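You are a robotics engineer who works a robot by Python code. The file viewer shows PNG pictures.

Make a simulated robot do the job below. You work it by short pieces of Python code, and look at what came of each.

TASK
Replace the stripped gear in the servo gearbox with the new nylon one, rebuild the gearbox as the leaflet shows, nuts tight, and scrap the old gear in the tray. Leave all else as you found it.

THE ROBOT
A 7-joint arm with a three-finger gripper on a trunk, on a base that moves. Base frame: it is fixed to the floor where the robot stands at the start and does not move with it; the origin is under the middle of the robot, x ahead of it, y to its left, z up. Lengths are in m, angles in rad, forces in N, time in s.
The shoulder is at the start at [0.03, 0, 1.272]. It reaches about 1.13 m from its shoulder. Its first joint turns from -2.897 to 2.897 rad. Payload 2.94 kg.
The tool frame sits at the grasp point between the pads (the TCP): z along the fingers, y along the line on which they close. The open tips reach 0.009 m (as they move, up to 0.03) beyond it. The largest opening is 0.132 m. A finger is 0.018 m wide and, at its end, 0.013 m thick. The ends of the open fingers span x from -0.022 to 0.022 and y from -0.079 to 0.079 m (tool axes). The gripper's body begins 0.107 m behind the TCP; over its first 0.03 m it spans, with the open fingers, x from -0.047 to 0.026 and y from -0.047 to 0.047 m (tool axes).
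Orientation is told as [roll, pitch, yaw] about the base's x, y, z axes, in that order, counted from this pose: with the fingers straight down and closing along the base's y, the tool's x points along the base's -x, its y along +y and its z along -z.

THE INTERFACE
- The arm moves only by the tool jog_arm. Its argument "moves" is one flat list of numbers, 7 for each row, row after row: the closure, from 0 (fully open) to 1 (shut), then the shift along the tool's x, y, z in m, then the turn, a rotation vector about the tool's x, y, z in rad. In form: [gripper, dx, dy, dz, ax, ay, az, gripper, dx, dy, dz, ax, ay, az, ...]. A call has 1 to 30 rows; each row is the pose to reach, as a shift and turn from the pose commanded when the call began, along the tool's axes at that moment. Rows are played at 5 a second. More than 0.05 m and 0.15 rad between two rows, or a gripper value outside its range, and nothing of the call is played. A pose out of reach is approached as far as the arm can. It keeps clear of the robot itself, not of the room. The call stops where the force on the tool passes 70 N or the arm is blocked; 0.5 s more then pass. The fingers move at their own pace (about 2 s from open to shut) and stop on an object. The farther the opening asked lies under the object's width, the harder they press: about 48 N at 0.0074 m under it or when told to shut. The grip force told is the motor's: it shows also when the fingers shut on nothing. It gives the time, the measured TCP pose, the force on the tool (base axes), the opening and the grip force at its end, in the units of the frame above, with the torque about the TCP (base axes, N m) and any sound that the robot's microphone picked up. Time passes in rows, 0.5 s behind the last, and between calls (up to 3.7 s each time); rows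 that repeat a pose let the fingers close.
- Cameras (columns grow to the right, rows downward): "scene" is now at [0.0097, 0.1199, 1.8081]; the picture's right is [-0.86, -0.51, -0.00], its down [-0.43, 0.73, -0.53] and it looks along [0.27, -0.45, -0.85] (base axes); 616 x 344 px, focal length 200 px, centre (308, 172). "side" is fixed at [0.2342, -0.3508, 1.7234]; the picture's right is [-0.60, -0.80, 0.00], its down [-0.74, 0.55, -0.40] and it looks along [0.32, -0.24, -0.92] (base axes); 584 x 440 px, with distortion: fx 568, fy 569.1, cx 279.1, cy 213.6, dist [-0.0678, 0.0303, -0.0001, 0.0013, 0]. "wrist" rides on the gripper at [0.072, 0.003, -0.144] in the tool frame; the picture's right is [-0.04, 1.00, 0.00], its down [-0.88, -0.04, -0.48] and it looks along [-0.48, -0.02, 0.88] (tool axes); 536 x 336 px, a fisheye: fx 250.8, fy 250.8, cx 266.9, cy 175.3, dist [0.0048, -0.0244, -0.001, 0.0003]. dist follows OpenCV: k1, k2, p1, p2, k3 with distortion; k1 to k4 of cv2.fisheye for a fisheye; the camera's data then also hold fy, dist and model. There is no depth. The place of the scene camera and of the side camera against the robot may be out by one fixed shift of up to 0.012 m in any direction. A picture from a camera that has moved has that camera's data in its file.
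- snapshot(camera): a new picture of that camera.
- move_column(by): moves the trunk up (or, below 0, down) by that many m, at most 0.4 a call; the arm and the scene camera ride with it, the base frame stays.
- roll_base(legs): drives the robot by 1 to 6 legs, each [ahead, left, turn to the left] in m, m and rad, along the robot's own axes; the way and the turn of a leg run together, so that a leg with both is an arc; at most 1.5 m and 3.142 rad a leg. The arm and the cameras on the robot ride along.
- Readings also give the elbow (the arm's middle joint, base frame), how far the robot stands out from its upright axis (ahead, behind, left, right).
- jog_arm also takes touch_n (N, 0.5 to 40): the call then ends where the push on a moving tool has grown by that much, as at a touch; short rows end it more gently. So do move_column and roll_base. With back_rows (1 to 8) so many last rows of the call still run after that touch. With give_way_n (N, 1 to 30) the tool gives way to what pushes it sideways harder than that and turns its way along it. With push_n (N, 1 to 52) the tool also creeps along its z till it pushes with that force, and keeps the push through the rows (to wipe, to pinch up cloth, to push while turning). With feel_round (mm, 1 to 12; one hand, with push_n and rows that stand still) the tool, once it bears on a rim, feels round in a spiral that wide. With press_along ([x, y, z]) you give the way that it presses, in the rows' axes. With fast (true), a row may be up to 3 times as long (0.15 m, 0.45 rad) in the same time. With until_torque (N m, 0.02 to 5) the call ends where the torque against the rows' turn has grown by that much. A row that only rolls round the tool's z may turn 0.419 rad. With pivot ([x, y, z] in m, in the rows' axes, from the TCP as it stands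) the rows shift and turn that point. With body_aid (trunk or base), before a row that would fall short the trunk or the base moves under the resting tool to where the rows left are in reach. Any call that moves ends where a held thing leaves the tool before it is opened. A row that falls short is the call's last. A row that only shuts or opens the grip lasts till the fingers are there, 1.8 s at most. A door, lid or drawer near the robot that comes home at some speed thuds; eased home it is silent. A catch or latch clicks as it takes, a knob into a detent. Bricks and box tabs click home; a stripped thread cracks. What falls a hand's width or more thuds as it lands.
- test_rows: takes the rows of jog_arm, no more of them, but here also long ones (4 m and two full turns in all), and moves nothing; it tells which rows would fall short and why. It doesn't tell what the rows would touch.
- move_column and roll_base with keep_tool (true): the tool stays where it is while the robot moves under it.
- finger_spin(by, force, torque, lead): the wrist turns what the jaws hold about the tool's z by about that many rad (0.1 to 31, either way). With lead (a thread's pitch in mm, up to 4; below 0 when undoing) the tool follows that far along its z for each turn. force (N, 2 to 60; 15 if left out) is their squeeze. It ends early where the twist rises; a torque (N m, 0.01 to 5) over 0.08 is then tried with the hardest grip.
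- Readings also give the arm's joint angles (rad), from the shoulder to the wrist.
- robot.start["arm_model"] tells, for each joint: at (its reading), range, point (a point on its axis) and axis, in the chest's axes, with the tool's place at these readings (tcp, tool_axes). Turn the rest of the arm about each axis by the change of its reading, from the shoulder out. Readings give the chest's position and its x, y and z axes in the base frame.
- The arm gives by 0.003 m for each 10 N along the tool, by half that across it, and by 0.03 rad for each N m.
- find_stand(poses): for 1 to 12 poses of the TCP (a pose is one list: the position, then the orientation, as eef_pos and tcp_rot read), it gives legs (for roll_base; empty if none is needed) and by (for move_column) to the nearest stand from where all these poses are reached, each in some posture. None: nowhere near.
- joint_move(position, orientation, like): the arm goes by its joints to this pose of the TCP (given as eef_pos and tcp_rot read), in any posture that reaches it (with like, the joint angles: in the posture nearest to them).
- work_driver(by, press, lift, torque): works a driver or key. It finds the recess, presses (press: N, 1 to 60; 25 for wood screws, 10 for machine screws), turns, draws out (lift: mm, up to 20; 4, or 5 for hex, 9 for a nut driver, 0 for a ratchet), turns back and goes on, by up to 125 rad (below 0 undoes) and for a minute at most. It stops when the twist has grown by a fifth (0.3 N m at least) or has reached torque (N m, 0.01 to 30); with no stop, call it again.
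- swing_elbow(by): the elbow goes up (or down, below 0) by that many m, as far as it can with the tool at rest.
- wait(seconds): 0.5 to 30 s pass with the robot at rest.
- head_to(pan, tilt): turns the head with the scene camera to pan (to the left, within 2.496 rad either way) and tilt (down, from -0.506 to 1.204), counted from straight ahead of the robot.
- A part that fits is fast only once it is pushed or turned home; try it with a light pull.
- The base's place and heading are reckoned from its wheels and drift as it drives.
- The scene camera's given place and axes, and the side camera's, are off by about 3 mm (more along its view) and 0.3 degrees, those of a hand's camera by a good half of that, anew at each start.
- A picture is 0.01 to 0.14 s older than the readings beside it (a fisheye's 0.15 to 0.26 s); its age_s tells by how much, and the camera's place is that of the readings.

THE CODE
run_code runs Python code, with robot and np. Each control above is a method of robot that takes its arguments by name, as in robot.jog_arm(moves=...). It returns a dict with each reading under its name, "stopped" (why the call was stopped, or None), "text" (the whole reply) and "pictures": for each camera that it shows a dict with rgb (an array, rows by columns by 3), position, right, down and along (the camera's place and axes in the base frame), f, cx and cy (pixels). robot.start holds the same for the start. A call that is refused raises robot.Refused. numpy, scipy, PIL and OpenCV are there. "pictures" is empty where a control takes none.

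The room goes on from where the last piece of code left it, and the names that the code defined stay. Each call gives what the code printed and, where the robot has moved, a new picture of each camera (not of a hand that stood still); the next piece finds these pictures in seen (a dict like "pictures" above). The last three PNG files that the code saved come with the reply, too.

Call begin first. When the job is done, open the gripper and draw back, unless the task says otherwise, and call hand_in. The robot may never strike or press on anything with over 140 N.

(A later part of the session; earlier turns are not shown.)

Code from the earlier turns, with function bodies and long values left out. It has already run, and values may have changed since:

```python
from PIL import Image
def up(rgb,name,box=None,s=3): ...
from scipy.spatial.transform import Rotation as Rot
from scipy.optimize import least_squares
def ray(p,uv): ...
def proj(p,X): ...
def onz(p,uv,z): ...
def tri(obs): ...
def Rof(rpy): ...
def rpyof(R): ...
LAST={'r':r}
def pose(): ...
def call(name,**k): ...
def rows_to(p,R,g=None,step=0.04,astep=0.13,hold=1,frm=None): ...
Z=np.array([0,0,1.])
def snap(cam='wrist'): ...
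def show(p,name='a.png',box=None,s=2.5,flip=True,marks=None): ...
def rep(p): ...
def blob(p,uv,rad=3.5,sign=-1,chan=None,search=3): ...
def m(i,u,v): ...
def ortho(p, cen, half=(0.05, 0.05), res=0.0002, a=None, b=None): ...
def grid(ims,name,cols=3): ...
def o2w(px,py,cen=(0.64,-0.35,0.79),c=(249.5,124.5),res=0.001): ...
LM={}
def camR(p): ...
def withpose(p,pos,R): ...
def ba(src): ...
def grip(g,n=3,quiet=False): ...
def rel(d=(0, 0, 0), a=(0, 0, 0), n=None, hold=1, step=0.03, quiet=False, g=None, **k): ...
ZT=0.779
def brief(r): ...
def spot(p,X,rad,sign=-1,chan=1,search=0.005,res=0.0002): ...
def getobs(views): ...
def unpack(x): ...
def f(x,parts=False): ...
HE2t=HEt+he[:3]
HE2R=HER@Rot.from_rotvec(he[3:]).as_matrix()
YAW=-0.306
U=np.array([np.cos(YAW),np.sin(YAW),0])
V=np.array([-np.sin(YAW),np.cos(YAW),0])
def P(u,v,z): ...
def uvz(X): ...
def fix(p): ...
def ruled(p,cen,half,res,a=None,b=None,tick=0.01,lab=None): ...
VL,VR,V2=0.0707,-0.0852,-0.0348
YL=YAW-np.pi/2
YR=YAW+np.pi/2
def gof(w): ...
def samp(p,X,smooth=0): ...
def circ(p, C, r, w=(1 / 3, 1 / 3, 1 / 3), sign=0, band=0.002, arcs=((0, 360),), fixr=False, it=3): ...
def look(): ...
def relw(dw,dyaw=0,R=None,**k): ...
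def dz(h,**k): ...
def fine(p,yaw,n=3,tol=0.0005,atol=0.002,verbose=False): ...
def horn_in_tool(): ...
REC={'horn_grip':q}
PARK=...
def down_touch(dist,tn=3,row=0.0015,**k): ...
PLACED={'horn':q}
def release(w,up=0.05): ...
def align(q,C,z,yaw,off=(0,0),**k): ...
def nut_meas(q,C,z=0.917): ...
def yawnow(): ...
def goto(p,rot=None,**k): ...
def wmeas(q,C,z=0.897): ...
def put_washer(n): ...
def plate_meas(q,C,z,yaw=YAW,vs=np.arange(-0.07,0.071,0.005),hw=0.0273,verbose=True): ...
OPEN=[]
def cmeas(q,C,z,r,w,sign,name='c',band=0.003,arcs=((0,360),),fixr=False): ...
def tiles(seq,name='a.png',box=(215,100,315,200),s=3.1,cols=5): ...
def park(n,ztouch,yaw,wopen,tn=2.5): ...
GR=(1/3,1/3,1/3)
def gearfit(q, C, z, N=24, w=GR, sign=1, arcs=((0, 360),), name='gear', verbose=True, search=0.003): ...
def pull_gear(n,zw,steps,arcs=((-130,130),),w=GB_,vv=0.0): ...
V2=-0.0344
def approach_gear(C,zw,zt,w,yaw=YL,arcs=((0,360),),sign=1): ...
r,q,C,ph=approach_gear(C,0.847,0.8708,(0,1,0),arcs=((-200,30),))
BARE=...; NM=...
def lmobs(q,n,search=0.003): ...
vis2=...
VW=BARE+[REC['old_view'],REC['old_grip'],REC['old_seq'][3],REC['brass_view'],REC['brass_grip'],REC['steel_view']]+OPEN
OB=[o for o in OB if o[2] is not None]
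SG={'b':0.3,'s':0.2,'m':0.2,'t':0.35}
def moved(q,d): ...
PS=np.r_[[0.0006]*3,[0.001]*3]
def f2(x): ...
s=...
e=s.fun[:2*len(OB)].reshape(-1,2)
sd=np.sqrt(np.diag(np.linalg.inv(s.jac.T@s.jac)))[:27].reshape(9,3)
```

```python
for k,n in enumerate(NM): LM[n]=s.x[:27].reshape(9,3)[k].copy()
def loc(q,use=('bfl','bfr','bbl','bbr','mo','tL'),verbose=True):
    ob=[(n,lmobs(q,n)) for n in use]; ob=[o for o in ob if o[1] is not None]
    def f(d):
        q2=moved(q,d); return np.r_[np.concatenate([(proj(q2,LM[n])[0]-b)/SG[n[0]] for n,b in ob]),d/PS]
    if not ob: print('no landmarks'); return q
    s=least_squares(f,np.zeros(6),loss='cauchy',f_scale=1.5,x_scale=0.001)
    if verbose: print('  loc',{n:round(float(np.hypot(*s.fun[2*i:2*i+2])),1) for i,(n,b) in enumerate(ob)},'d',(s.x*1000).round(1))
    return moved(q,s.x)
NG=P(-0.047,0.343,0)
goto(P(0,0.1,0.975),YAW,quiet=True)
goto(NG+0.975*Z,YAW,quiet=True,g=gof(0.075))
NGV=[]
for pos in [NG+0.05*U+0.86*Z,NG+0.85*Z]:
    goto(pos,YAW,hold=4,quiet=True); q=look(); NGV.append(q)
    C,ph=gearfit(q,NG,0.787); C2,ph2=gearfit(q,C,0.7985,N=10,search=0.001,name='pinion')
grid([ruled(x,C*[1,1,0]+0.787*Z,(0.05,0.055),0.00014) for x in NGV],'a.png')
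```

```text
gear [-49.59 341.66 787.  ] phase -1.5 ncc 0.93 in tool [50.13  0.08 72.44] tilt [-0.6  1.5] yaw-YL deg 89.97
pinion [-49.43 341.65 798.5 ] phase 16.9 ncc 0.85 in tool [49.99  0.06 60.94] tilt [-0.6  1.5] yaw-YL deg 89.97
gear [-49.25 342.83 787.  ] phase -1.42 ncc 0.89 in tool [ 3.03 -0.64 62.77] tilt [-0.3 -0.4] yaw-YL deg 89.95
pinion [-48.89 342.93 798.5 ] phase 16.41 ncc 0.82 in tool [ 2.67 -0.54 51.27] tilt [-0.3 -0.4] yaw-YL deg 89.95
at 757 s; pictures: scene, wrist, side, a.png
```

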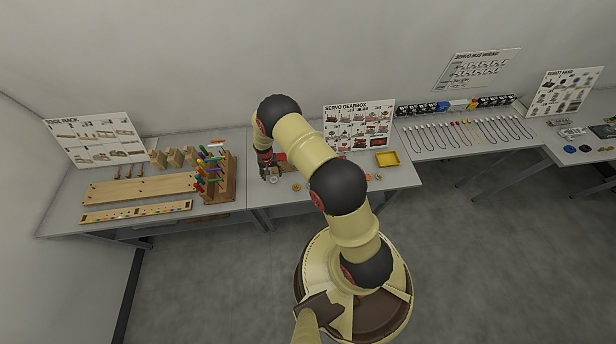

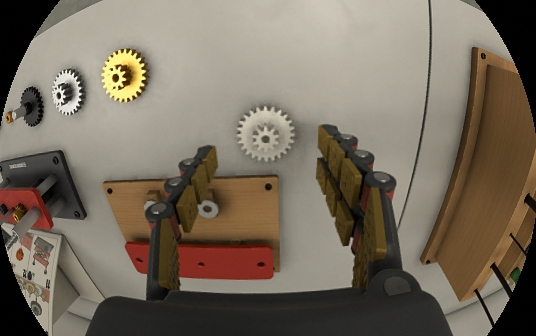

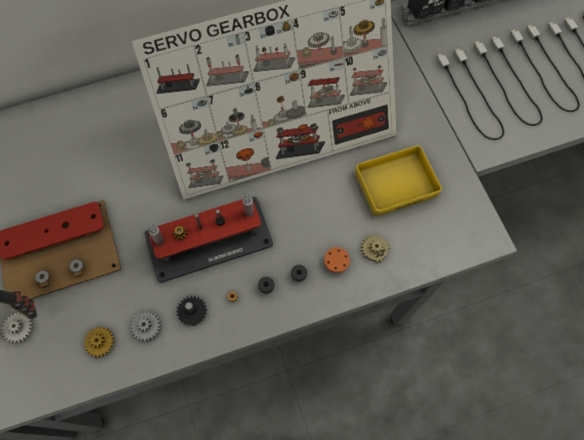

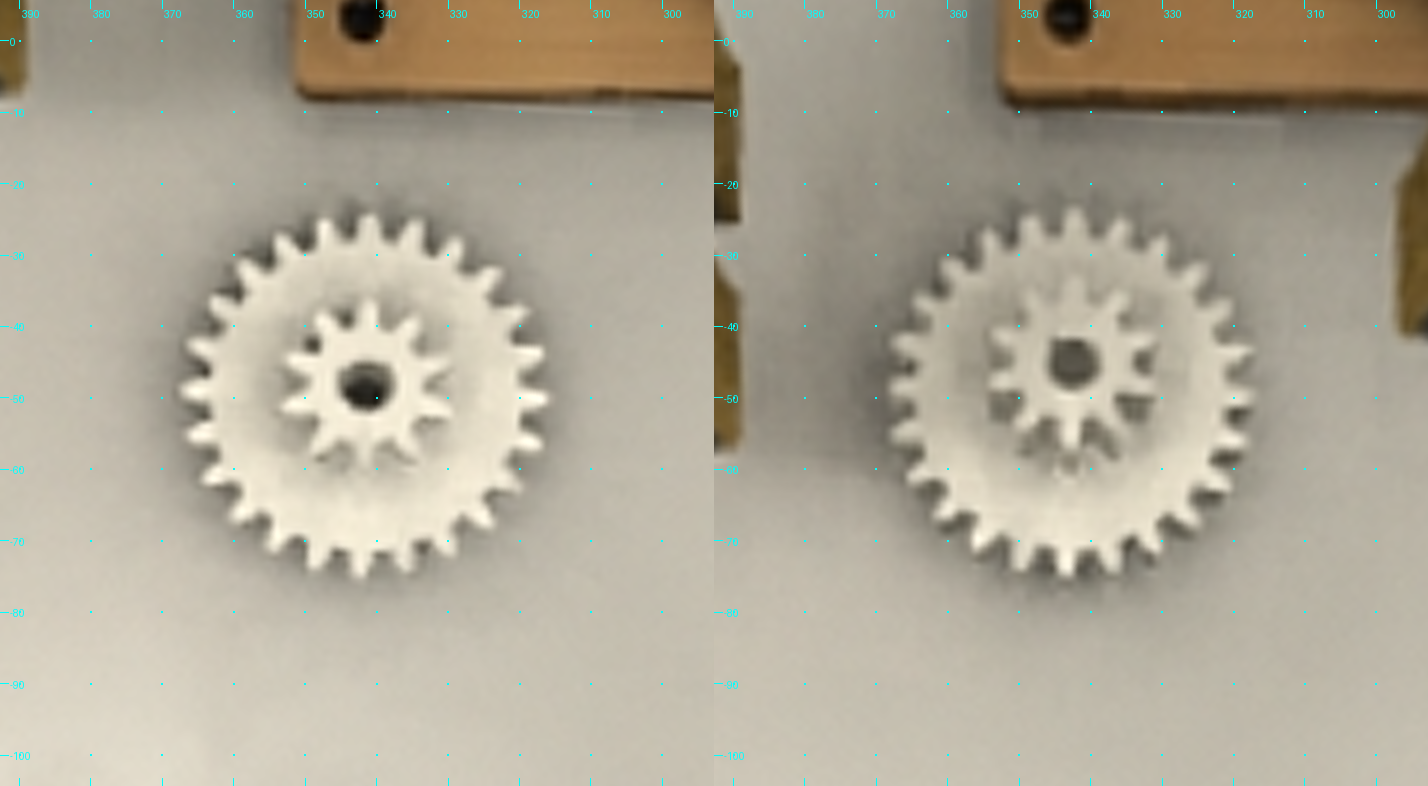

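```python
YN=YL+np.radians(75-1.45)
goto(C*[1,1,0]+0.85*Z,YN,g=gof(0.066),hold=3,quiet=True)
r,q,C,ph=approach_gear(C,0.787,0.8104,GR,yaw=YN)
show(q,'a.png',(200,90,340,230),5,flip=False)
```

```text
gear [-48.32 343.2  787.  ] phase -1.66 ncc 0.92 in tool [ 0.24 -1.64 61.45] tilt [ 2.6 -5.4] yaw-YL deg 73.47
gear [-47.22 342.22 787.  ] phase -1.62 ncc 0.93 in tool [-0.9  -0.89 38.12] tilt [-2.1  3.9] yaw-YL deg 73.5
t 761.3 pos [0.6521, -0.1137, 0.8103] rot [-0.002, 0.003, -0.594] F [0.2, -0.3, -0.4] T [-0.01, -0.01, 0.01] open 0.0663 grip 0.1 
   > mean force: [0.53, -0.1, 0.29]
gear [-47.68 342.25 787.  ] phase -1.58 ncc 0.91 in tool [-1.03 -0.39 23.36] tilt [-2.6  2.6] yaw-YL deg 73.5
[-0.0485  0.343   0.8104]
gear [-47.82 342.33 787.  ] phase -1.54 ncc 0.92 in tool [ 1.05  0.34 22.77] tilt [-2.2  3.3] yaw-YL deg 73.54
[-0.0468  0.3417  0.8098]
gear [-48.51 341.44 787.  ] phase -1.57 ncc 0.92 in tool [ 0.37  0.13 23.13] tilt [-2.5  3.2] yaw-YL deg 73.51
[-0.0481  0.3412  0.8101]
at 763 s; pictures: scene, wrist, side, a.png
```

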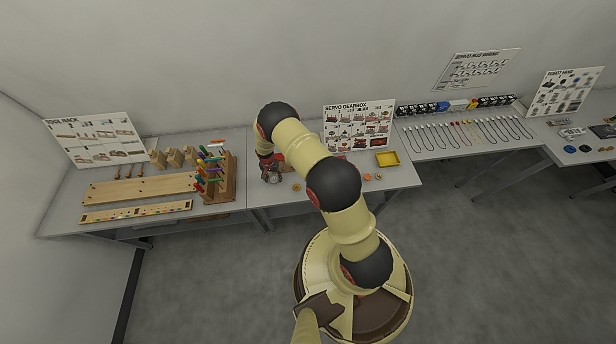

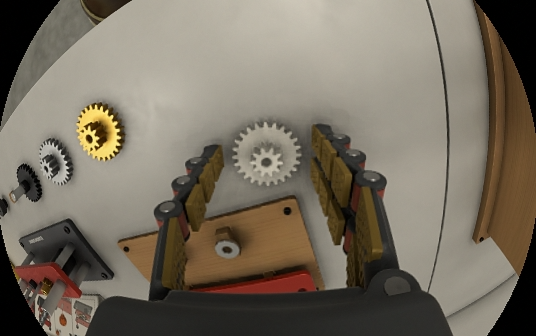

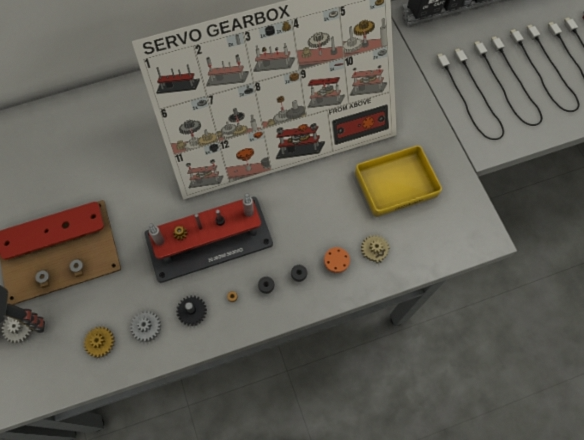

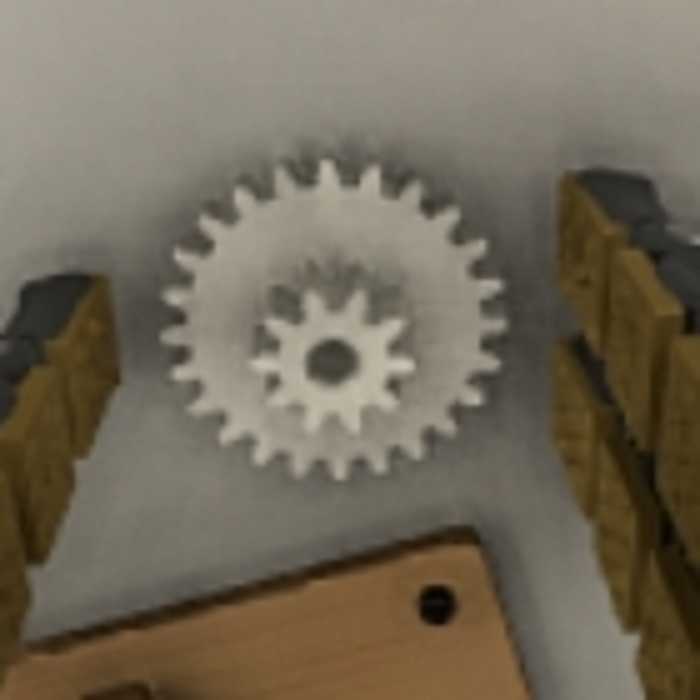

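```python
r=grip(gof(0.056),quiet=True); r=grip(gof(0.048),quiet=True); r=grip(gof(0.0435))
q=look(); C,ph=gearfit(q,C,0.787); ZG=q['T'][0][2]; print(ZG)
dz(0.02,n=4,quiet=True)
goto(pose()[0]*[1,1,0]+0.975*Z,quiet=True,step=0.03)
goto(P(0,0,0.975),YL,quiet=True,step=0.03,astep=0.1)
goto(P(0,0,0.942),YL,hold=3,step=0.01)
def held_gear(q,dw,w=GR,arcs=((0,360),),pin=True,sign=1):
    t,Rt=q['T']; C0=t+Rt@np.array([0,0.0005,dw])
    C,ph=gearfit(q,C0,C0[2],w=w,arcs=arcs,name='wheel',sign=sign,search=0.002)
    if pin: gearfit(q,C,C0[2]+0.0115,N=10,w=w,search=0.001,name='pinion')
    return C,ph
q=loc(look(),('bfl','bfr','bbl','bbr','mo','tL'))
C,ph=held_gear(q,0.0231); print('tcp',uvz(q['T'][0])*1000)
gearfit(q,P(0,0.0344,0),0.848,N=10,w=(0,1,0),search=0.001,name='motor')
show(q,'a.png',(200,60,340,230),5,flip=False)
```

```text
t 766.7 pos [0.6521, -0.1143, 0.8107] rot [0.002, -0.002, -0.594] F [0.0, 1.0, -0.6] T [0.02, 0.03, -0.03] open 0.0506 grip 28.4 
   > mean force: [0.02, 0.04, 0.09]
gear [-47.34 343.02 787.  ] phase -1.58 ncc 0.82 in tool [-0.81  0.53 24.82] tilt [ 1.6 -2. ] yaw-YL deg 73.55
0.8118152551959048
t 775.7 pos [0.5954, -0.454, 0.9409] rot [-0.003, 0.0, -1.877] F [-0.4, 0.8, 0.3] T [0.01, 0.05, 0.0] open 0.0506 grip 28.7 
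   > mean force: [0.01, -0.21, -0.62]
  loc {'bfl': 0.3, 'bfr': 0.6, 'bbl': 0.1, 'bbr': 1.6, 'mo': 0.2, 'tL': 1.5} d [-0.3 -0.3 -0.4  0.3 -0.4  0.3]
wheel [ -0.19   0.7  917.51] phase 0.0 ncc 0.84 in tool [-0.13  0.6  23.1 ] tilt [-2.9  0. ] yaw-YL deg 0.01
pinion [ -0.25   0.41 929.01] phase 14.94 ncc 0.7 in tool [-0.42  0.5  11.6 ] tilt [-2.9  0. ] yaw-YL deg 0.01
tcp [ -0.7189   0.8279 940.6081]
motor [ -0.07  34.23 848.  ] phase 17.99 ncc 0.83 in tool [33.4   0.92 92.61] tilt [-2.9  0. ] yaw-YL deg 0.01
at 776 s; pictures: scene, wrist, side, a.png
```

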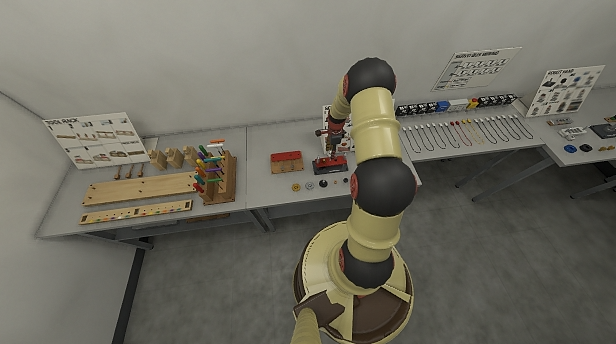

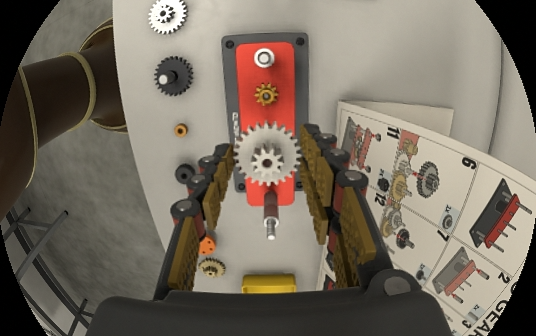

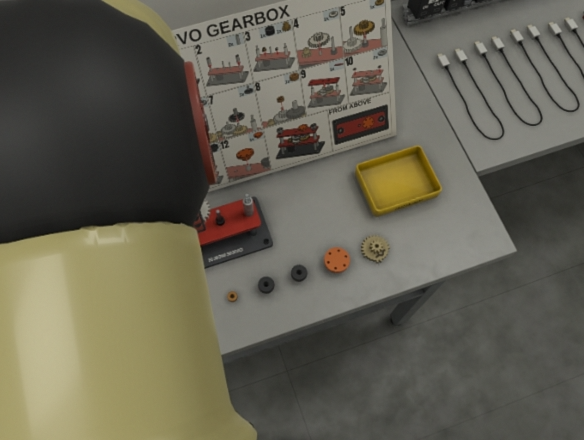

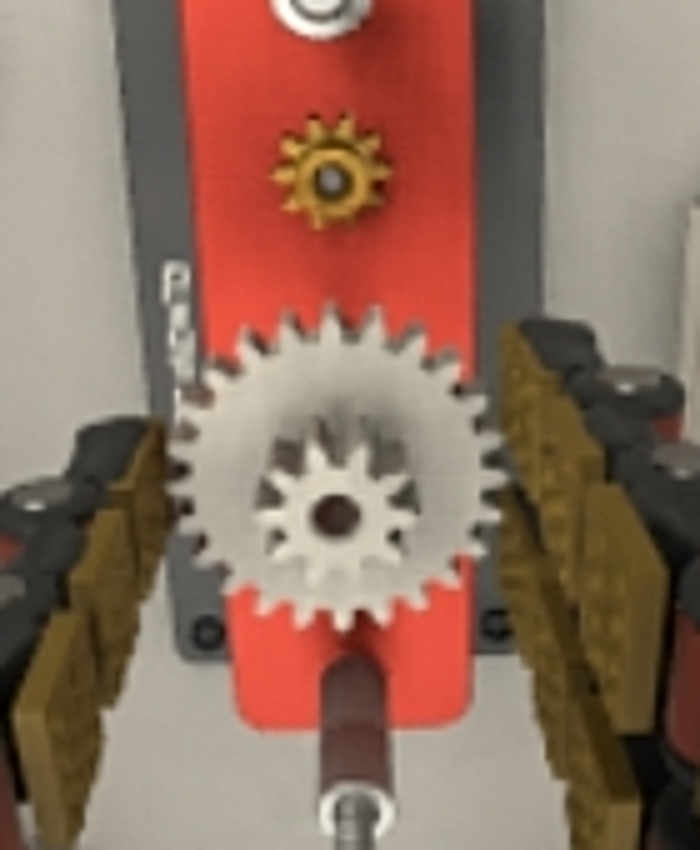

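```python
USE=('bfl','bfr','bbl','bbr','mo','tL')
def hover(target,zt,meas,use=USE,tol=0.00045,n=6):
    for i in range(n+1):
        q=loc(look(),use,verbose=False); C=meas(q); t,Rt=q['T']
        e=np.array([target[0]-C[0],target[1]-C[1],zt-t[2]])
        print('   -> err U,V,z',(np.array([e@U,e@V,e[2]])*1000).round(2))
        if i==n or (np.hypot(*e[:2])<tol and abs(e[2])<0.0012): return q,C
        g=1.0 if np.hypot(*e[:2])>0.002 else 0.6
        e=e*[g,g,1 if abs(e[2])>0.0012 else 0]
        r=rel(Rt.T@e,step=0.004,hold=2,quiet=True,touch_n=3)
        if r['stopped']: return q,C
mg=lambda q: held_gear(q,0.0231,pin=False)[0]
q,C=hover(LM['s1'],0.929,mg)
r=down_touch(0.010,tn=3,row=0.001)
q=loc(look(),USE); mg(q); print(uvz(q['T'][0]))
```

```text
wheel [ -0.19   0.69 917.5 ] phase 0.0 ncc 0.84 in tool [-0.13  0.6  23.1 ] tilt [-2.9  0. ] yaw-YL deg 0.01
   -> err U,V,z [  0.27  -0.47 -11.6 ]
wheel [  1.21   1.05 905.7 ] phase -0.1 ncc 0.83 in tool [-0.15  0.55 23.1 ] tilt [-2.3  1.2] yaw-YL deg -0.04
   -> err U,V,z [-1.12 -0.83  0.2 ]
wheel [  0.44   0.76 906.24] phase 0.03 ncc 0.84 in tool [-0.15  0.59 23.1 ] tilt [-2.4  1.2] yaw-YL deg 0.03
   -> err U,V,z [-0.36 -0.54 -0.34]
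wheel [ -0.41  -0.61 905.6 ] phase 0.03 ncc 0.84 in tool [-0.16  0.62 23.1 ] tilt [-1.5  1.9] yaw-YL deg 0.01
   -> err U,V,z [0.49 0.83 0.3 ]
wheel [  0.14  -0.05 906.32] phase 0.04 ncc 0.84 in tool [-0.15  0.6  23.1 ] tilt [-2.9  1.8] yaw-YL deg 0.01
   -> err U,V,z [-0.06  0.27 -0.42]
t 781.2 pos [0.5955, -0.4557, 0.924] rot [-0.005, 0.002, -1.877] F [-1.3, 0.7, -1.2] T [0.02, 0.0, 0.01] open 0.0506 grip 28.3 STOP
   > stopped in row 7: the force on the tool changed by as much as was asked; the commanded pose now lies on the row's line, as far along as the tool got
  loc {'bfl': 0.3, 'bfr': 0.3, 'bbl': 0.3, 'bbr': 1.2, 'mo': 0.3, 'tL': 1.2} d [-0.1  0.2 -0.2  0.  -0.3  0.5]
wheel [  0.12  -0.51 901.24] phase 0.06 ncc 0.83 in tool [-0.17  0.6  23.1 ] tilt [-4.2  1.4] yaw-YL deg 0.01
[-0.0004 -0.0004  0.9243]
at 781 s; pictures: scene, wrist, side
```

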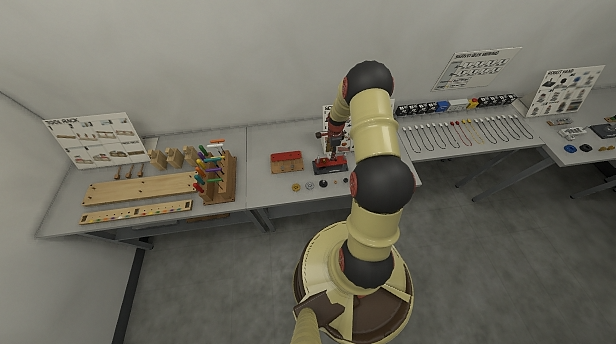

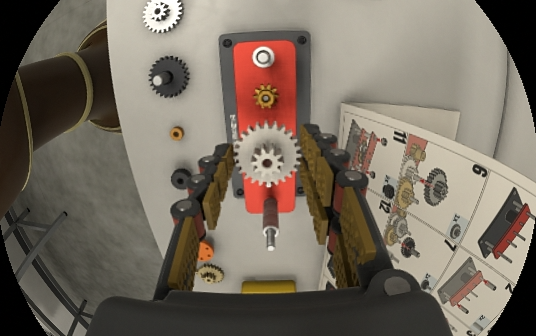

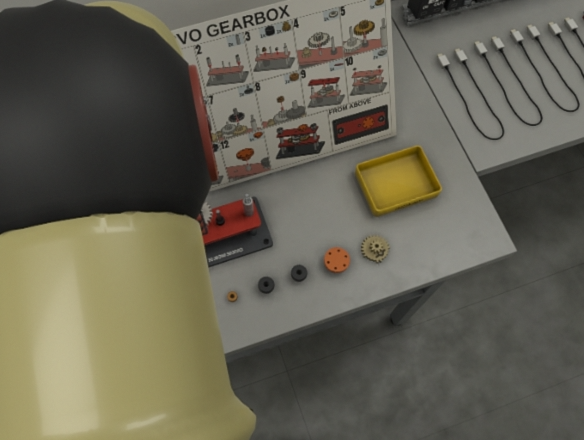

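```python
r=rel((0.0003,0,0.008),n=8,hold=1,touch_n=6)
q=loc(look(),USE); mg(q); print(uvz(q['T'][0]))
```

```text
t 783.3 pos [0.5959, -0.4547, 0.9174] rot [-0.007, 0.0, -1.876] F [-3.6, -1.3, 1.6] T [-0.01, 0.13, -0.05] open 0.0506 grip 28.6 
  loc {'bfl': 0.5, 'bfr': 0.4, 'bbl': 0.2, 'bbr': 1.5, 'mo': 0.3, 'tL': 0.7} d [-0.1 -0.3  0.8 -0.4 -0.3  0.1]
wheel [  0.41   0.01 893.97] phase 0.09 ncc 0.85 in tool [-0.13  0.57 23.1 ] tilt [-6.2 -0.4] yaw-YL deg 0.04
[-0.      0.0002  0.9171]
at 783 s; pictures: scene, wrist, side
```

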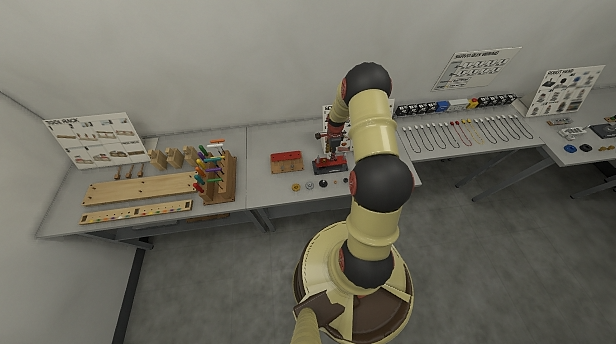

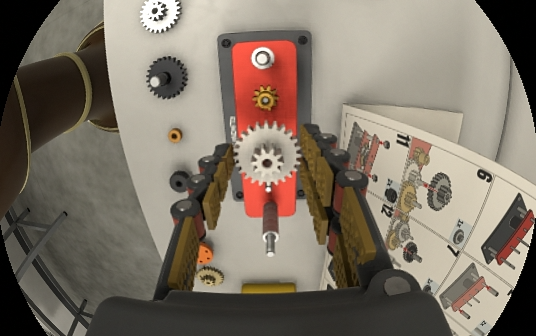

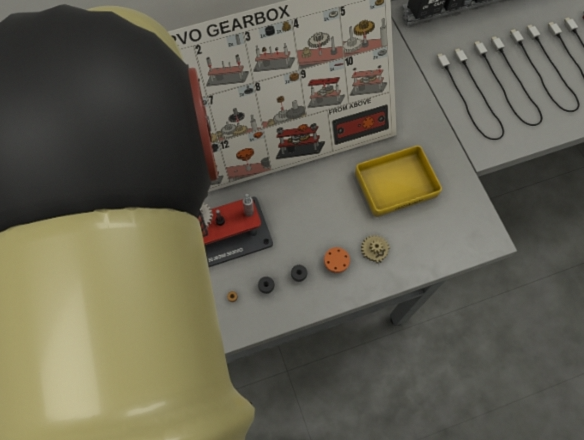

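```python
import re
def meanF(r):
    if 'mean force' in r: return np.array(r['mean force'],float)
    return np.array(r['force'],float)
def slide(zt,stepz=0.008,tn=6,row=0.0015,maxn=12):
    r=LAST['r']
    for i in range(maxn):
        q=look(); t,Rt=q['T']; d=min(stepz,t[2]-zt)
        if d<0.0006: break
        F=meanF(r)*[1,1,0]; lat=np.clip(F*0.00012,-0.0008,0.0008)
        r=rel(Rt.T@(lat-d*Z),n=int(np.ceil(d/row)),hold=2,touch_n=tn,quiet=True)
        print('  z',r['eef_pos'][2],'F',meanF(r),'T',r['ft_torque'])
        if r['stopped']: break
    return r
r=slide(0.882)
q=loc(look(),USE); mg(q); print(uvz(q['T'][0])); qa=q
if not r['stopped']:
    r=slide(0.8725,stepz=0.005,row=0.001,tn=5)
q=loc(look(),USE); mg(q); print(uvz(q['T'][0]))
tiles([qa,q],box=(210,70,325,215),s=5)
```

```text
z 0.9089 F [-1.41  0.08  0.4 ] T [-0.02, 0.01, 0.01]
  z 0.9016 F [-1.57  0.99  0.25] T [0.02, 0.0, 0.03]
  z 0.8933 F [-1.32 -0.67  0.19] T [-0.02, 0.04, 0.03]
  z 0.8844 F [1.24 0.16 0.12] T [-0.01, -0.01, -0.01]
  z 0.8817 F [0.82 1.11 0.21] T [0.02, -0.02, -0.01]
  loc {'bfl': 0.4, 'bfr': 1.5, 'bbl': 0.5, 'bbr': 1.1, 'mo': 0.3, 'tL': 0.7} d [ 0.4 -0.2 -0.4 -0.  -0.7  0.7]
wheel [  0.09  -0.33 858.57] phase -0.06 ncc 0.83 in tool [-0.17  0.55 23.1 ] tilt [-2.3  0.8] yaw-YL deg 0.07
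[-0.0004 -0.0002  0.8817]
  z 0.8764 F [-1.03 -0.79  0.49] T [-0.01, 0.02, -0.01]
  z 0.8737 F [-2.6  -1.53  0.69] T [-0.04, 0.07, -0.01]
  z 0.8729 F [-0.04 -0.38  0.05] T [0.02, 0.01, 0.03]
  z 0.8717 F [ 0.57 -0.32 -0.55] T [-0.05, -0.01, 0.0]
  loc {'bfl': 0.5, 'bfr': 1.0, 'bbl': 0.6, 'bbr': 0.9, 'mo': 0.6, 'tL': 17.4} d [-0.1 -0.4  0.5  0.   0.   0.6]
wheel [ -0.16  -0.01 848.58] phase -0.03 ncc 0.8 in tool [-0.2   0.61 23.1 ] tilt [-0.9  0. ] yaw-YL deg 0.05
[-0.0007  0.0002  0.8717]
at 796 s; pictures: scene, wrist, side, a.png
```

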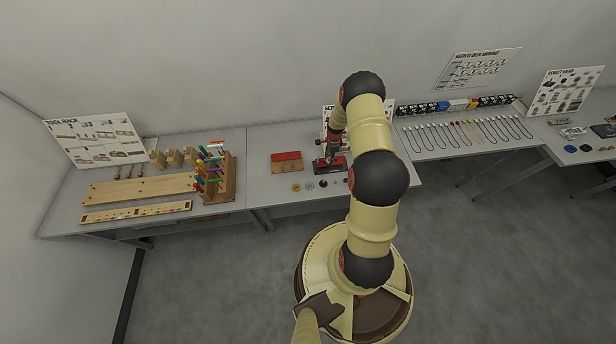

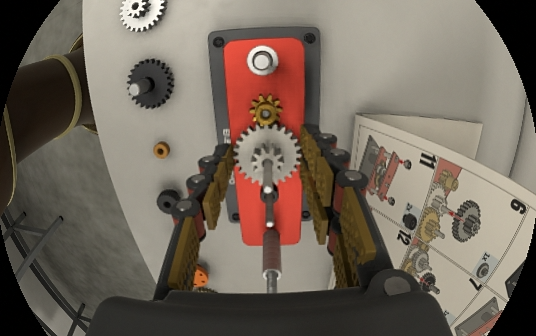

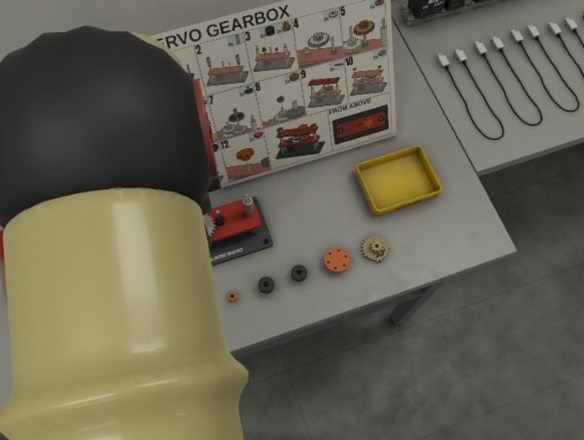

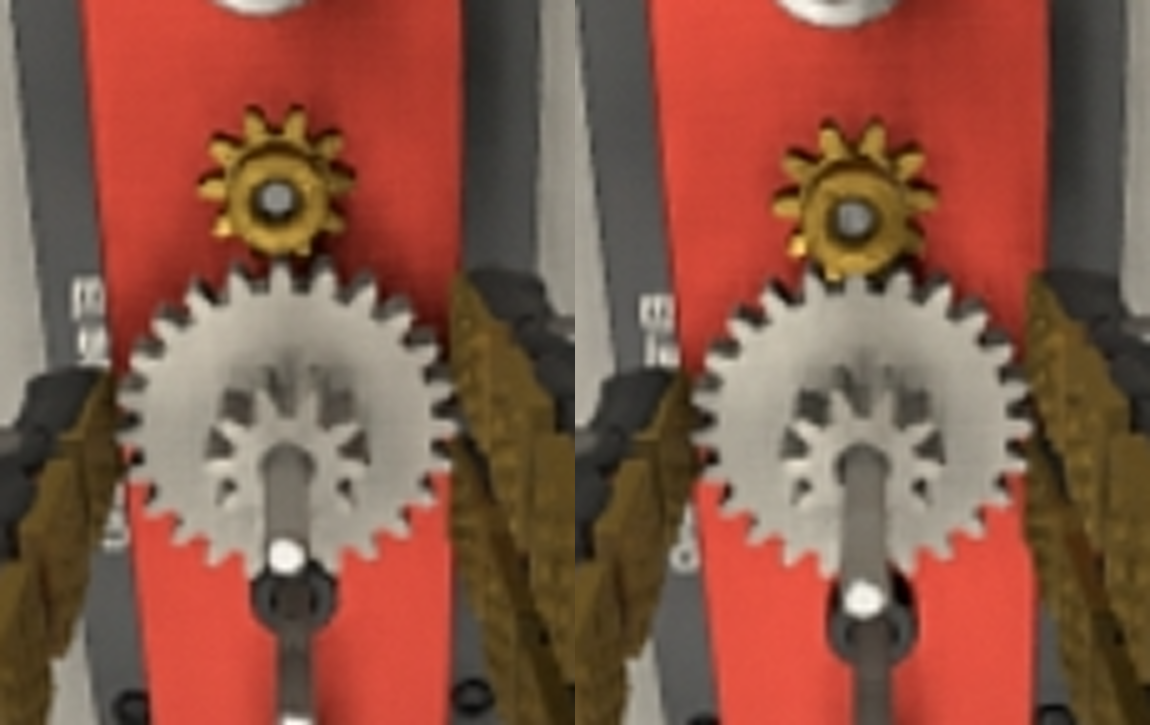

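```python
r=down_touch(0.005,tn=4,row=0.0007)
q=loc(look(),USE); mg(q); print(uvz(q['T'][0]))
if r['stopped']:
    qa,qb=release(0.064,0.055)
    qb=loc(qb,USE+('s1','s2')); C,ph=gearfit(qb,P(0,0,0),0.847); gearfit(qb,C,0.8585,N=10,search=0.001,name='pinion'); gearfit(qb,P(0,0.0344,0),0.848,N=10,w=(0,1,0),search=0.001,name='motor')
    REC['new_in']=(q,qa,qb)
    Image.fromarray(ruled(qb,P(0,-0.0,0.847),(0.055,0.035),0.0001)).save('a.png')
```

```text
t 797.9 pos [0.595, -0.455, 0.8719] rot [-0.002, 0.001, -1.877] F [0.3, 1.1, 0.1] T [0.01, -0.02, 0.01] open 0.0506 grip 28.4 STOP
   > stopped in row 5: the force on the tool changed by as much as was asked; the commanded pose now lies on the row's line, as far along as the tool got
  loc {'bfl': 0.2, 'bfr': 2.3, 'bbl': 0.7, 'bbr': 0.6, 'mo': 0.4, 'tL': 0.8} d [ 0.2  0.1 -0.5  0.  -0.6  0.9]
wheel [  0.17  -0.4  848.36] phase 0.02 ncc 0.81 in tool [-0.19  0.62 23.1 ] tilt [-2.6  0.7] yaw-YL deg 0.04
[-0.0004 -0.0002  0.8715]
  loc {'bfl': 0.5, 'bfr': 0.2, 'bbl': 0.4, 'bbr': 0.2, 'mo': 0.7, 'tL': 0.6, 's1': 1.6, 's2': 0.3} d [-0.5  0.6 -0.3 -0.2 -0.2 -0.1]
gear [ -0.21  -0.57 847.  ] phase -0.06 ncc 0.86 in tool [-2.05  0.57 78.86] tilt [-3.3  1.6] yaw-YL deg 0.01
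pinion [ -0.21  -0.76 858.5 ] phase 14.98 ncc 0.53 in tool [-2.22  0.54 67.36] tilt [-3.3  1.6] yaw-YL deg 0.01
motor [ -0.1   34.31 848.  ] phase -17.75 ncc 0.73 in tool [32.83  0.68 77.92] tilt [-3.3  1.6] yaw-YL deg 0.01
at 801 s; pictures: scene, wrist, side, a.png
```

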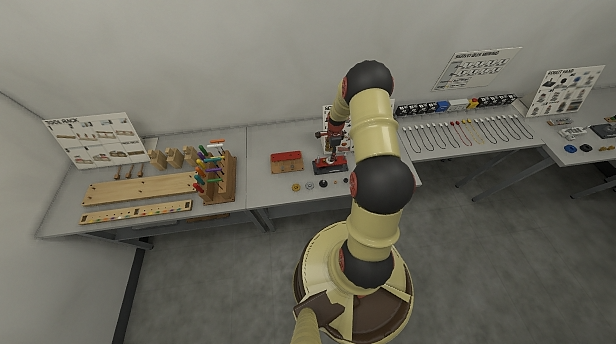

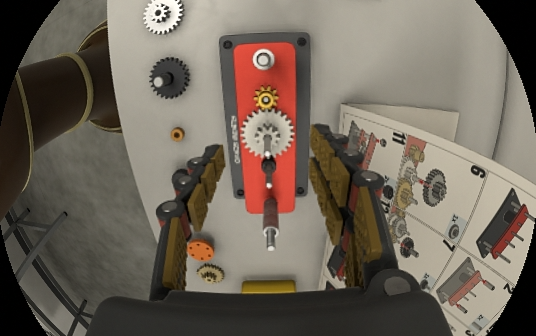

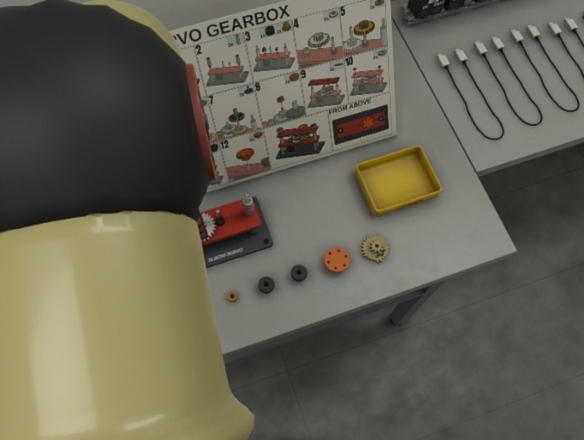

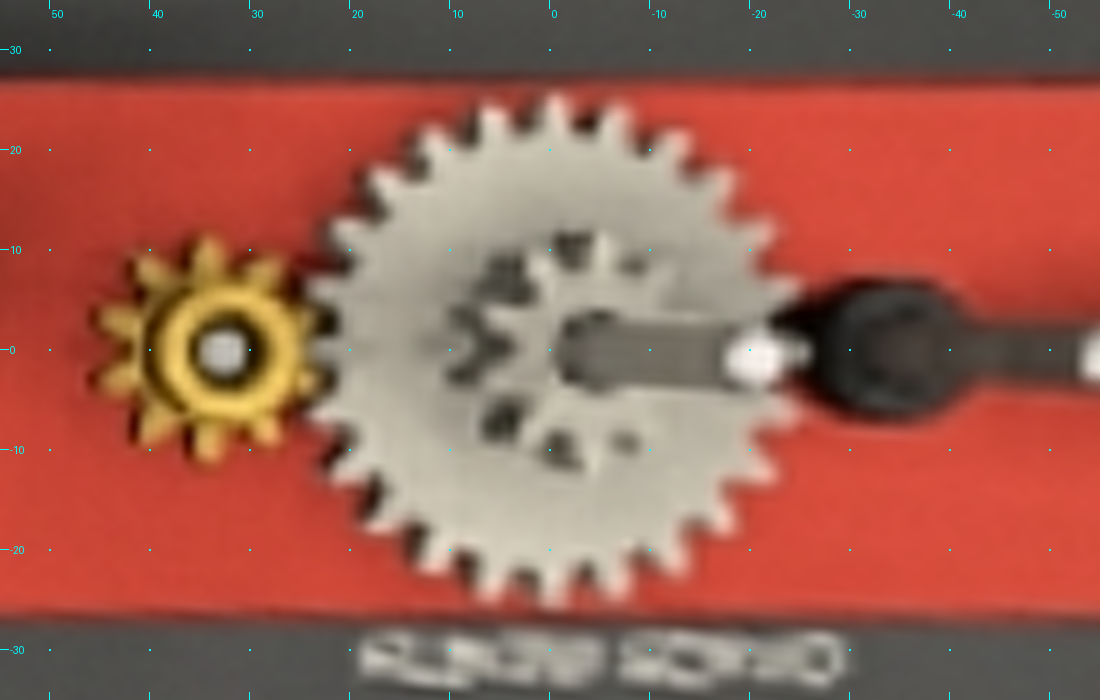

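```python
def fetch_gear(n,w,sign=1):
    C=PLACED[n]['T'][0]*[1,1,0]
    goto(pose()[0]*[1,1,0]+0.975*Z,quiet=True)
    goto(C+0.975*Z,YL,quiet=True,g=gof(0.066))
    goto(C+0.85*Z,YL,quiet=True,hold=3)
    r,q,C,ph=approach_gear(C,0.787,0.8105,w,sign=sign)
    assert not r['stopped']
    zs=[q['T'][0][2]]
    r=grip(gof(0.056),quiet=True); zs.append(look()['T'][0][2]); r=grip(gof(0.048),quiet=True); zs.append(look()['T'][0][2]); r=grip(gof(0.0435))
    q=look(); C,ph=gearfit(q,C,0.787,w=w,sign=sign); zs.append(q['T'][0][2]); print('grip z',zs)
    dz(0.02,n=4,quiet=True)
    goto(pose()[0]*[1,1,0]+0.975*Z,quiet=True,step=0.03)
    return np.mean(zs)-ZT
DB=fetch_gear('brass',(0,1,0)); print(DB)
goto(P(0,V2,0.975),YL+np.radians(1.25),quiet=True,step=0.03)
goto(P(0,V2,0.935),YL+np.radians(1.25),hold=3,step=0.01)
q=loc(look(),('bfl','bfr','bbl','bbr','mo','s1'))
C,ph=held_gear(q,DB-0.008,w=(0,1,0))
show(q,'a.png',(200,40,340,210),5,flip=False)
```

```text
gear [-117.38  215.14  787.  ] phase -0.43 ncc 0.87 in tool [-0.94 -1.84 65.13] tilt [ 1.4 -4.1] yaw-YL deg -0.0
gear [-116.32  216.12  787.  ] phase -0.4 ncc 0.88 in tool [-0.09  1.89 34.6 ] tilt [0.2 4.4] yaw-YL deg 0.05
t 809.5 pos [0.5495, -0.2141, 0.8113] rot [0.001, 0.004, -1.874] F [0.5, 0.0, -0.1] T [-0.02, 0.01, -0.03] open 0.0664 grip 0.0 
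   > mean force: [0.55, -0.15, -0.42]
gear [-114.74  215.36  787.  ] phase -0.33 ncc 0.88 in tool [-1.    1.7  24.49] tilt [0.4 3.4] yaw-YL deg 0.13
[-0.1164  0.2163  0.8115]
gear [-116.4   215.88  787.  ] phase -0.44 ncc 0.88 in tool [-0.13  1.16 24.3 ] tilt [0.5 4.2] yaw-YL deg 0.05
[-0.1176  0.2159  0.8113]
t 814.0 pos [0.5497, -0.2142, 0.8114] rot [-0.002, -0.001, -1.877] F [-0.6, 0.4, 2.6] T [-0.02, 0.01, 0.0] open 0.0504 grip 34.8 
   > mean force: [0.08, -0.14, 1.56]
gear [-115.93  216.04  787.  ] phase -0.53 ncc 0.88 in tool [-0.27  0.7  24.84] tilt [-2.5 -0.1] yaw-YL deg -0.04
grip z [np.float64(0.8113013469373447), np.float64(0.8110737535058389), np.float64(0.8117920351376813), np.float64(0.811844957944464)]
0.03250302338133215
t 822.0 pos [0.584, -0.4888, 0.9355] rot [-0.004, 0.0, -1.85] F [-0.1, 0.2, -0.7] T [0.02, 0.04, -0.01] open 0.0504 grip 35.5 
   > mean force: [0.51, 0.16, -1.48]
  loc {'bfl': 1.0, 'bbl': 0.8, 'mo': 1.4, 's1': 1.4} d [-0.2 -0.2 -0.  -0.3 -0.3 -0.4]
wheel [ -0.9  -35.22 910.68] phase 1.01 ncc 0.9 in tool [-0.07  0.65 24.5 ] tilt [-4.  -0.4] yaw-YL deg 1.51
pinion [ -0.88 -35.51 922.18] phase -16.94 ncc 0.52 in tool [-0.36  0.61 13.  ] tilt [-4.  -0.4] yaw-YL deg 1.51
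at 822 s; pictures: scene, wrist, side, a.png
```

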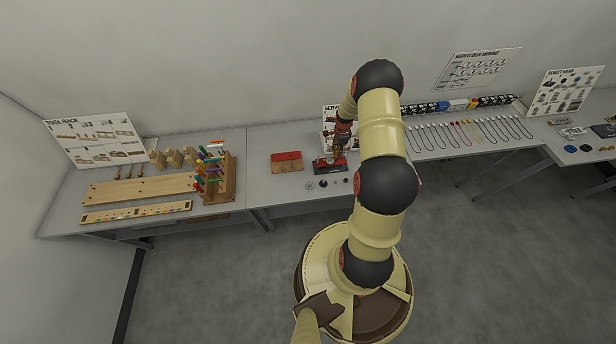

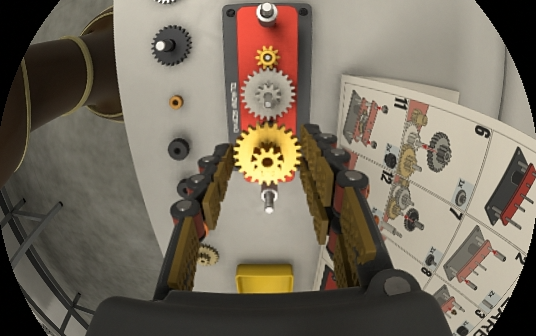

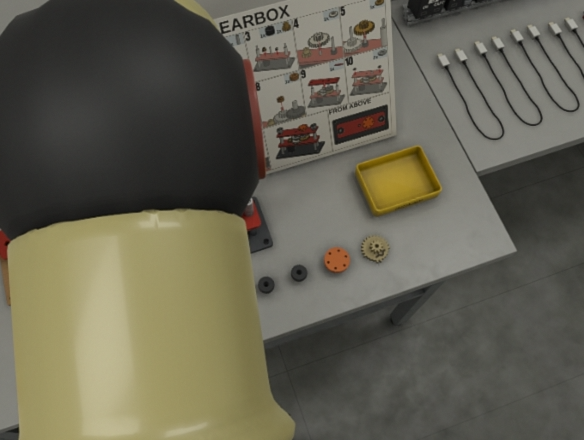

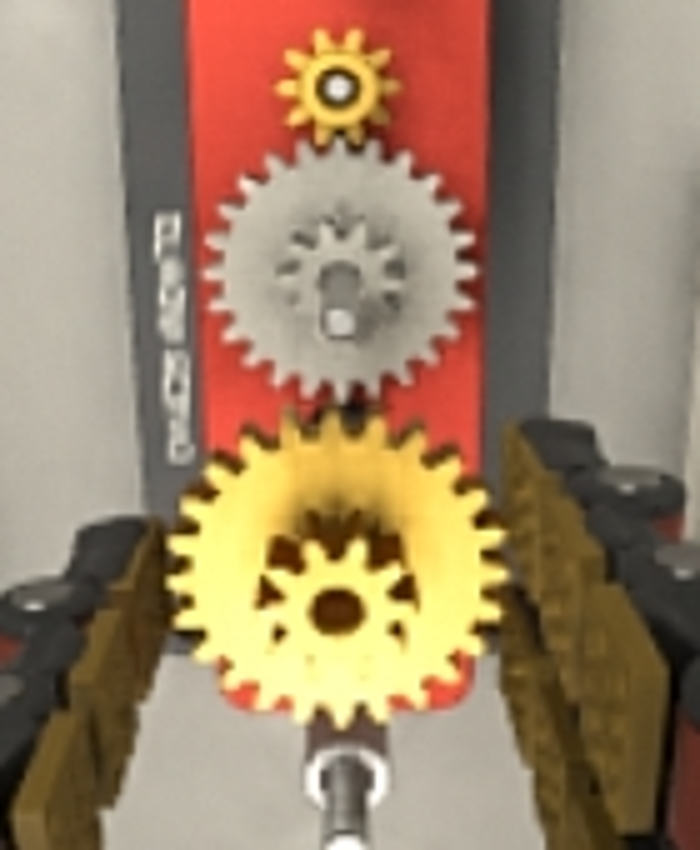

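```python
USE2=('bfl','bfr','bbl','bbr','mo','s1')
mg=lambda q: held_gear(q,DB-0.008,w=(0,1,0),pin=False)[0]
q,C=hover(LM['s2']-0.0003*V,0.885+DB+0.0025,mg,USE2)
r=rel((0,0,0.010),n=10,hold=2,touch_n=6)
q=loc(look(),USE2); mg(q); print(uvz(q['T'][0]))
if not r['stopped']:
    r=slide(0.860+DB)
    q=loc(look(),USE2); mg(q); qa=q
    if not r['stopped']:
        r=slide(0.851+DB,stepz=0.005,row=0.001,tn=5)
        if not r['stopped']: r=down_touch(0.006,tn=4,row=0.0007)
        q=loc(look(),USE2); mg(q); print('bottom',q['T'][0][2]-DB)
        tiles([qa,q],box=(210,60,325,205),s=5)
```

```text
wheel [ -0.89 -35.22 910.67] phase 1.01 ncc 0.91 in tool [-0.07  0.65 24.5 ] tilt [-4.  -0.4] yaw-YL deg 1.51
   -> err U,V,z [  1.     0.95 -15.17]
wheel [  0.07 -34.73 894.73] phase 1.0 ncc 0.94 in tool [-0.09  0.63 24.5 ] tilt [-4.1 -1. ] yaw-YL deg 1.5
   -> err U,V,z [0.04 0.45 0.77]
wheel [ -0.42 -34.91 895.72] phase 1.0 ncc 0.94 in tool [-0.09  0.63 24.5 ] tilt [-4.2 -0.7] yaw-YL deg 1.5
   -> err U,V,z [ 0.52  0.63 -0.22]
wheel [  0.16 -34.27 895.68] phase 1.01 ncc 0.94 in tool [-0.1   0.63 24.5 ] tilt [-5. -1.] yaw-YL deg 1.5
   -> err U,V,z [-0.05 -0.01 -0.19]
t 827.8 pos [0.5852, -0.4867, 0.9104] rot [-0.004, -0.002, -1.852] F [-0.4, -2.7, -1.2] T [-0.08, 0.03, -0.04] open 0.0504 grip 35.7 
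   > mean force: [-0.02, -3.21, -0.58]
  loc {'bfl': 0.1, 'bfr': 1.0, 'bbl': 0.7, 'mo': 1.3, 's1': 4.2} d [-0.3 -1.2  0.2  0.  -0.1 -0.6]
wheel [ -0.28 -34.6  885.91] phase 0.96 ncc 0.94 in tool [-0.1   0.64 24.5 ] tilt [-3.5 -2. ] yaw-YL deg 1.47
[-0.0008 -0.0345  0.9104]
  z 0.9012 F [-0.07  0.09 -1.32] T [0.05, -0.01, 0.02]
  z 0.8941 F [-0.45 -1.72 -0.79] T [-0.04, -0.03, -0.05]
  z 0.8913 F [ 0.14 -0.04 -1.28] T [-0.01, 0.01, 0.01]
  loc {'bfr': 0.7, 'mo': 1.1, 's1': 4.3} d [ 0.9 -0.2  0.   0.2 -0.4 -0.3]
wheel [ -0.13 -34.67 866.87] phase 0.98 ncc 0.94 in tool [-0.09  0.62 24.5 ] tilt [-4.1 -0.3] yaw-YL deg 1.48
  z 0.8868 F [ 0.07  0.73 -1.39] T [0.06, 0.0, 0.0]
  z 0.8833 F [-0.38  0.52 -1.25] T [-0.02, 0.02, 0.02]
t 837.6 pos [0.5848, -0.4885, 0.8807] rot [-0.006, 0.0, -1.85] F [-0.1, 2.2, 0.2] T [0.01, 0.05, 0.0] open 0.0504 grip 35.2 STOP
   > stopped in row 9: the force on the tool changed by as much as was asked; the commanded pose now lies on the row's line, as far along as the tool got
  loc {'bfr': 0.8, 'bbr': 9.6, 'mo': 0.3, 's1': 7.8} d [-0.7 -0.2 -0.2  0.2 -0.4  0.1]
wheel [ -0.18 -34.92 856.93] phase 1.05 ncc 0.92 in tool [-0.07  0.61 24.5 ] tilt [-5.9 -0.3] yaw-YL deg 1.51
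bottom 0.8489336999923546
at 838 s; pictures: scene, wrist, side, a.png
```

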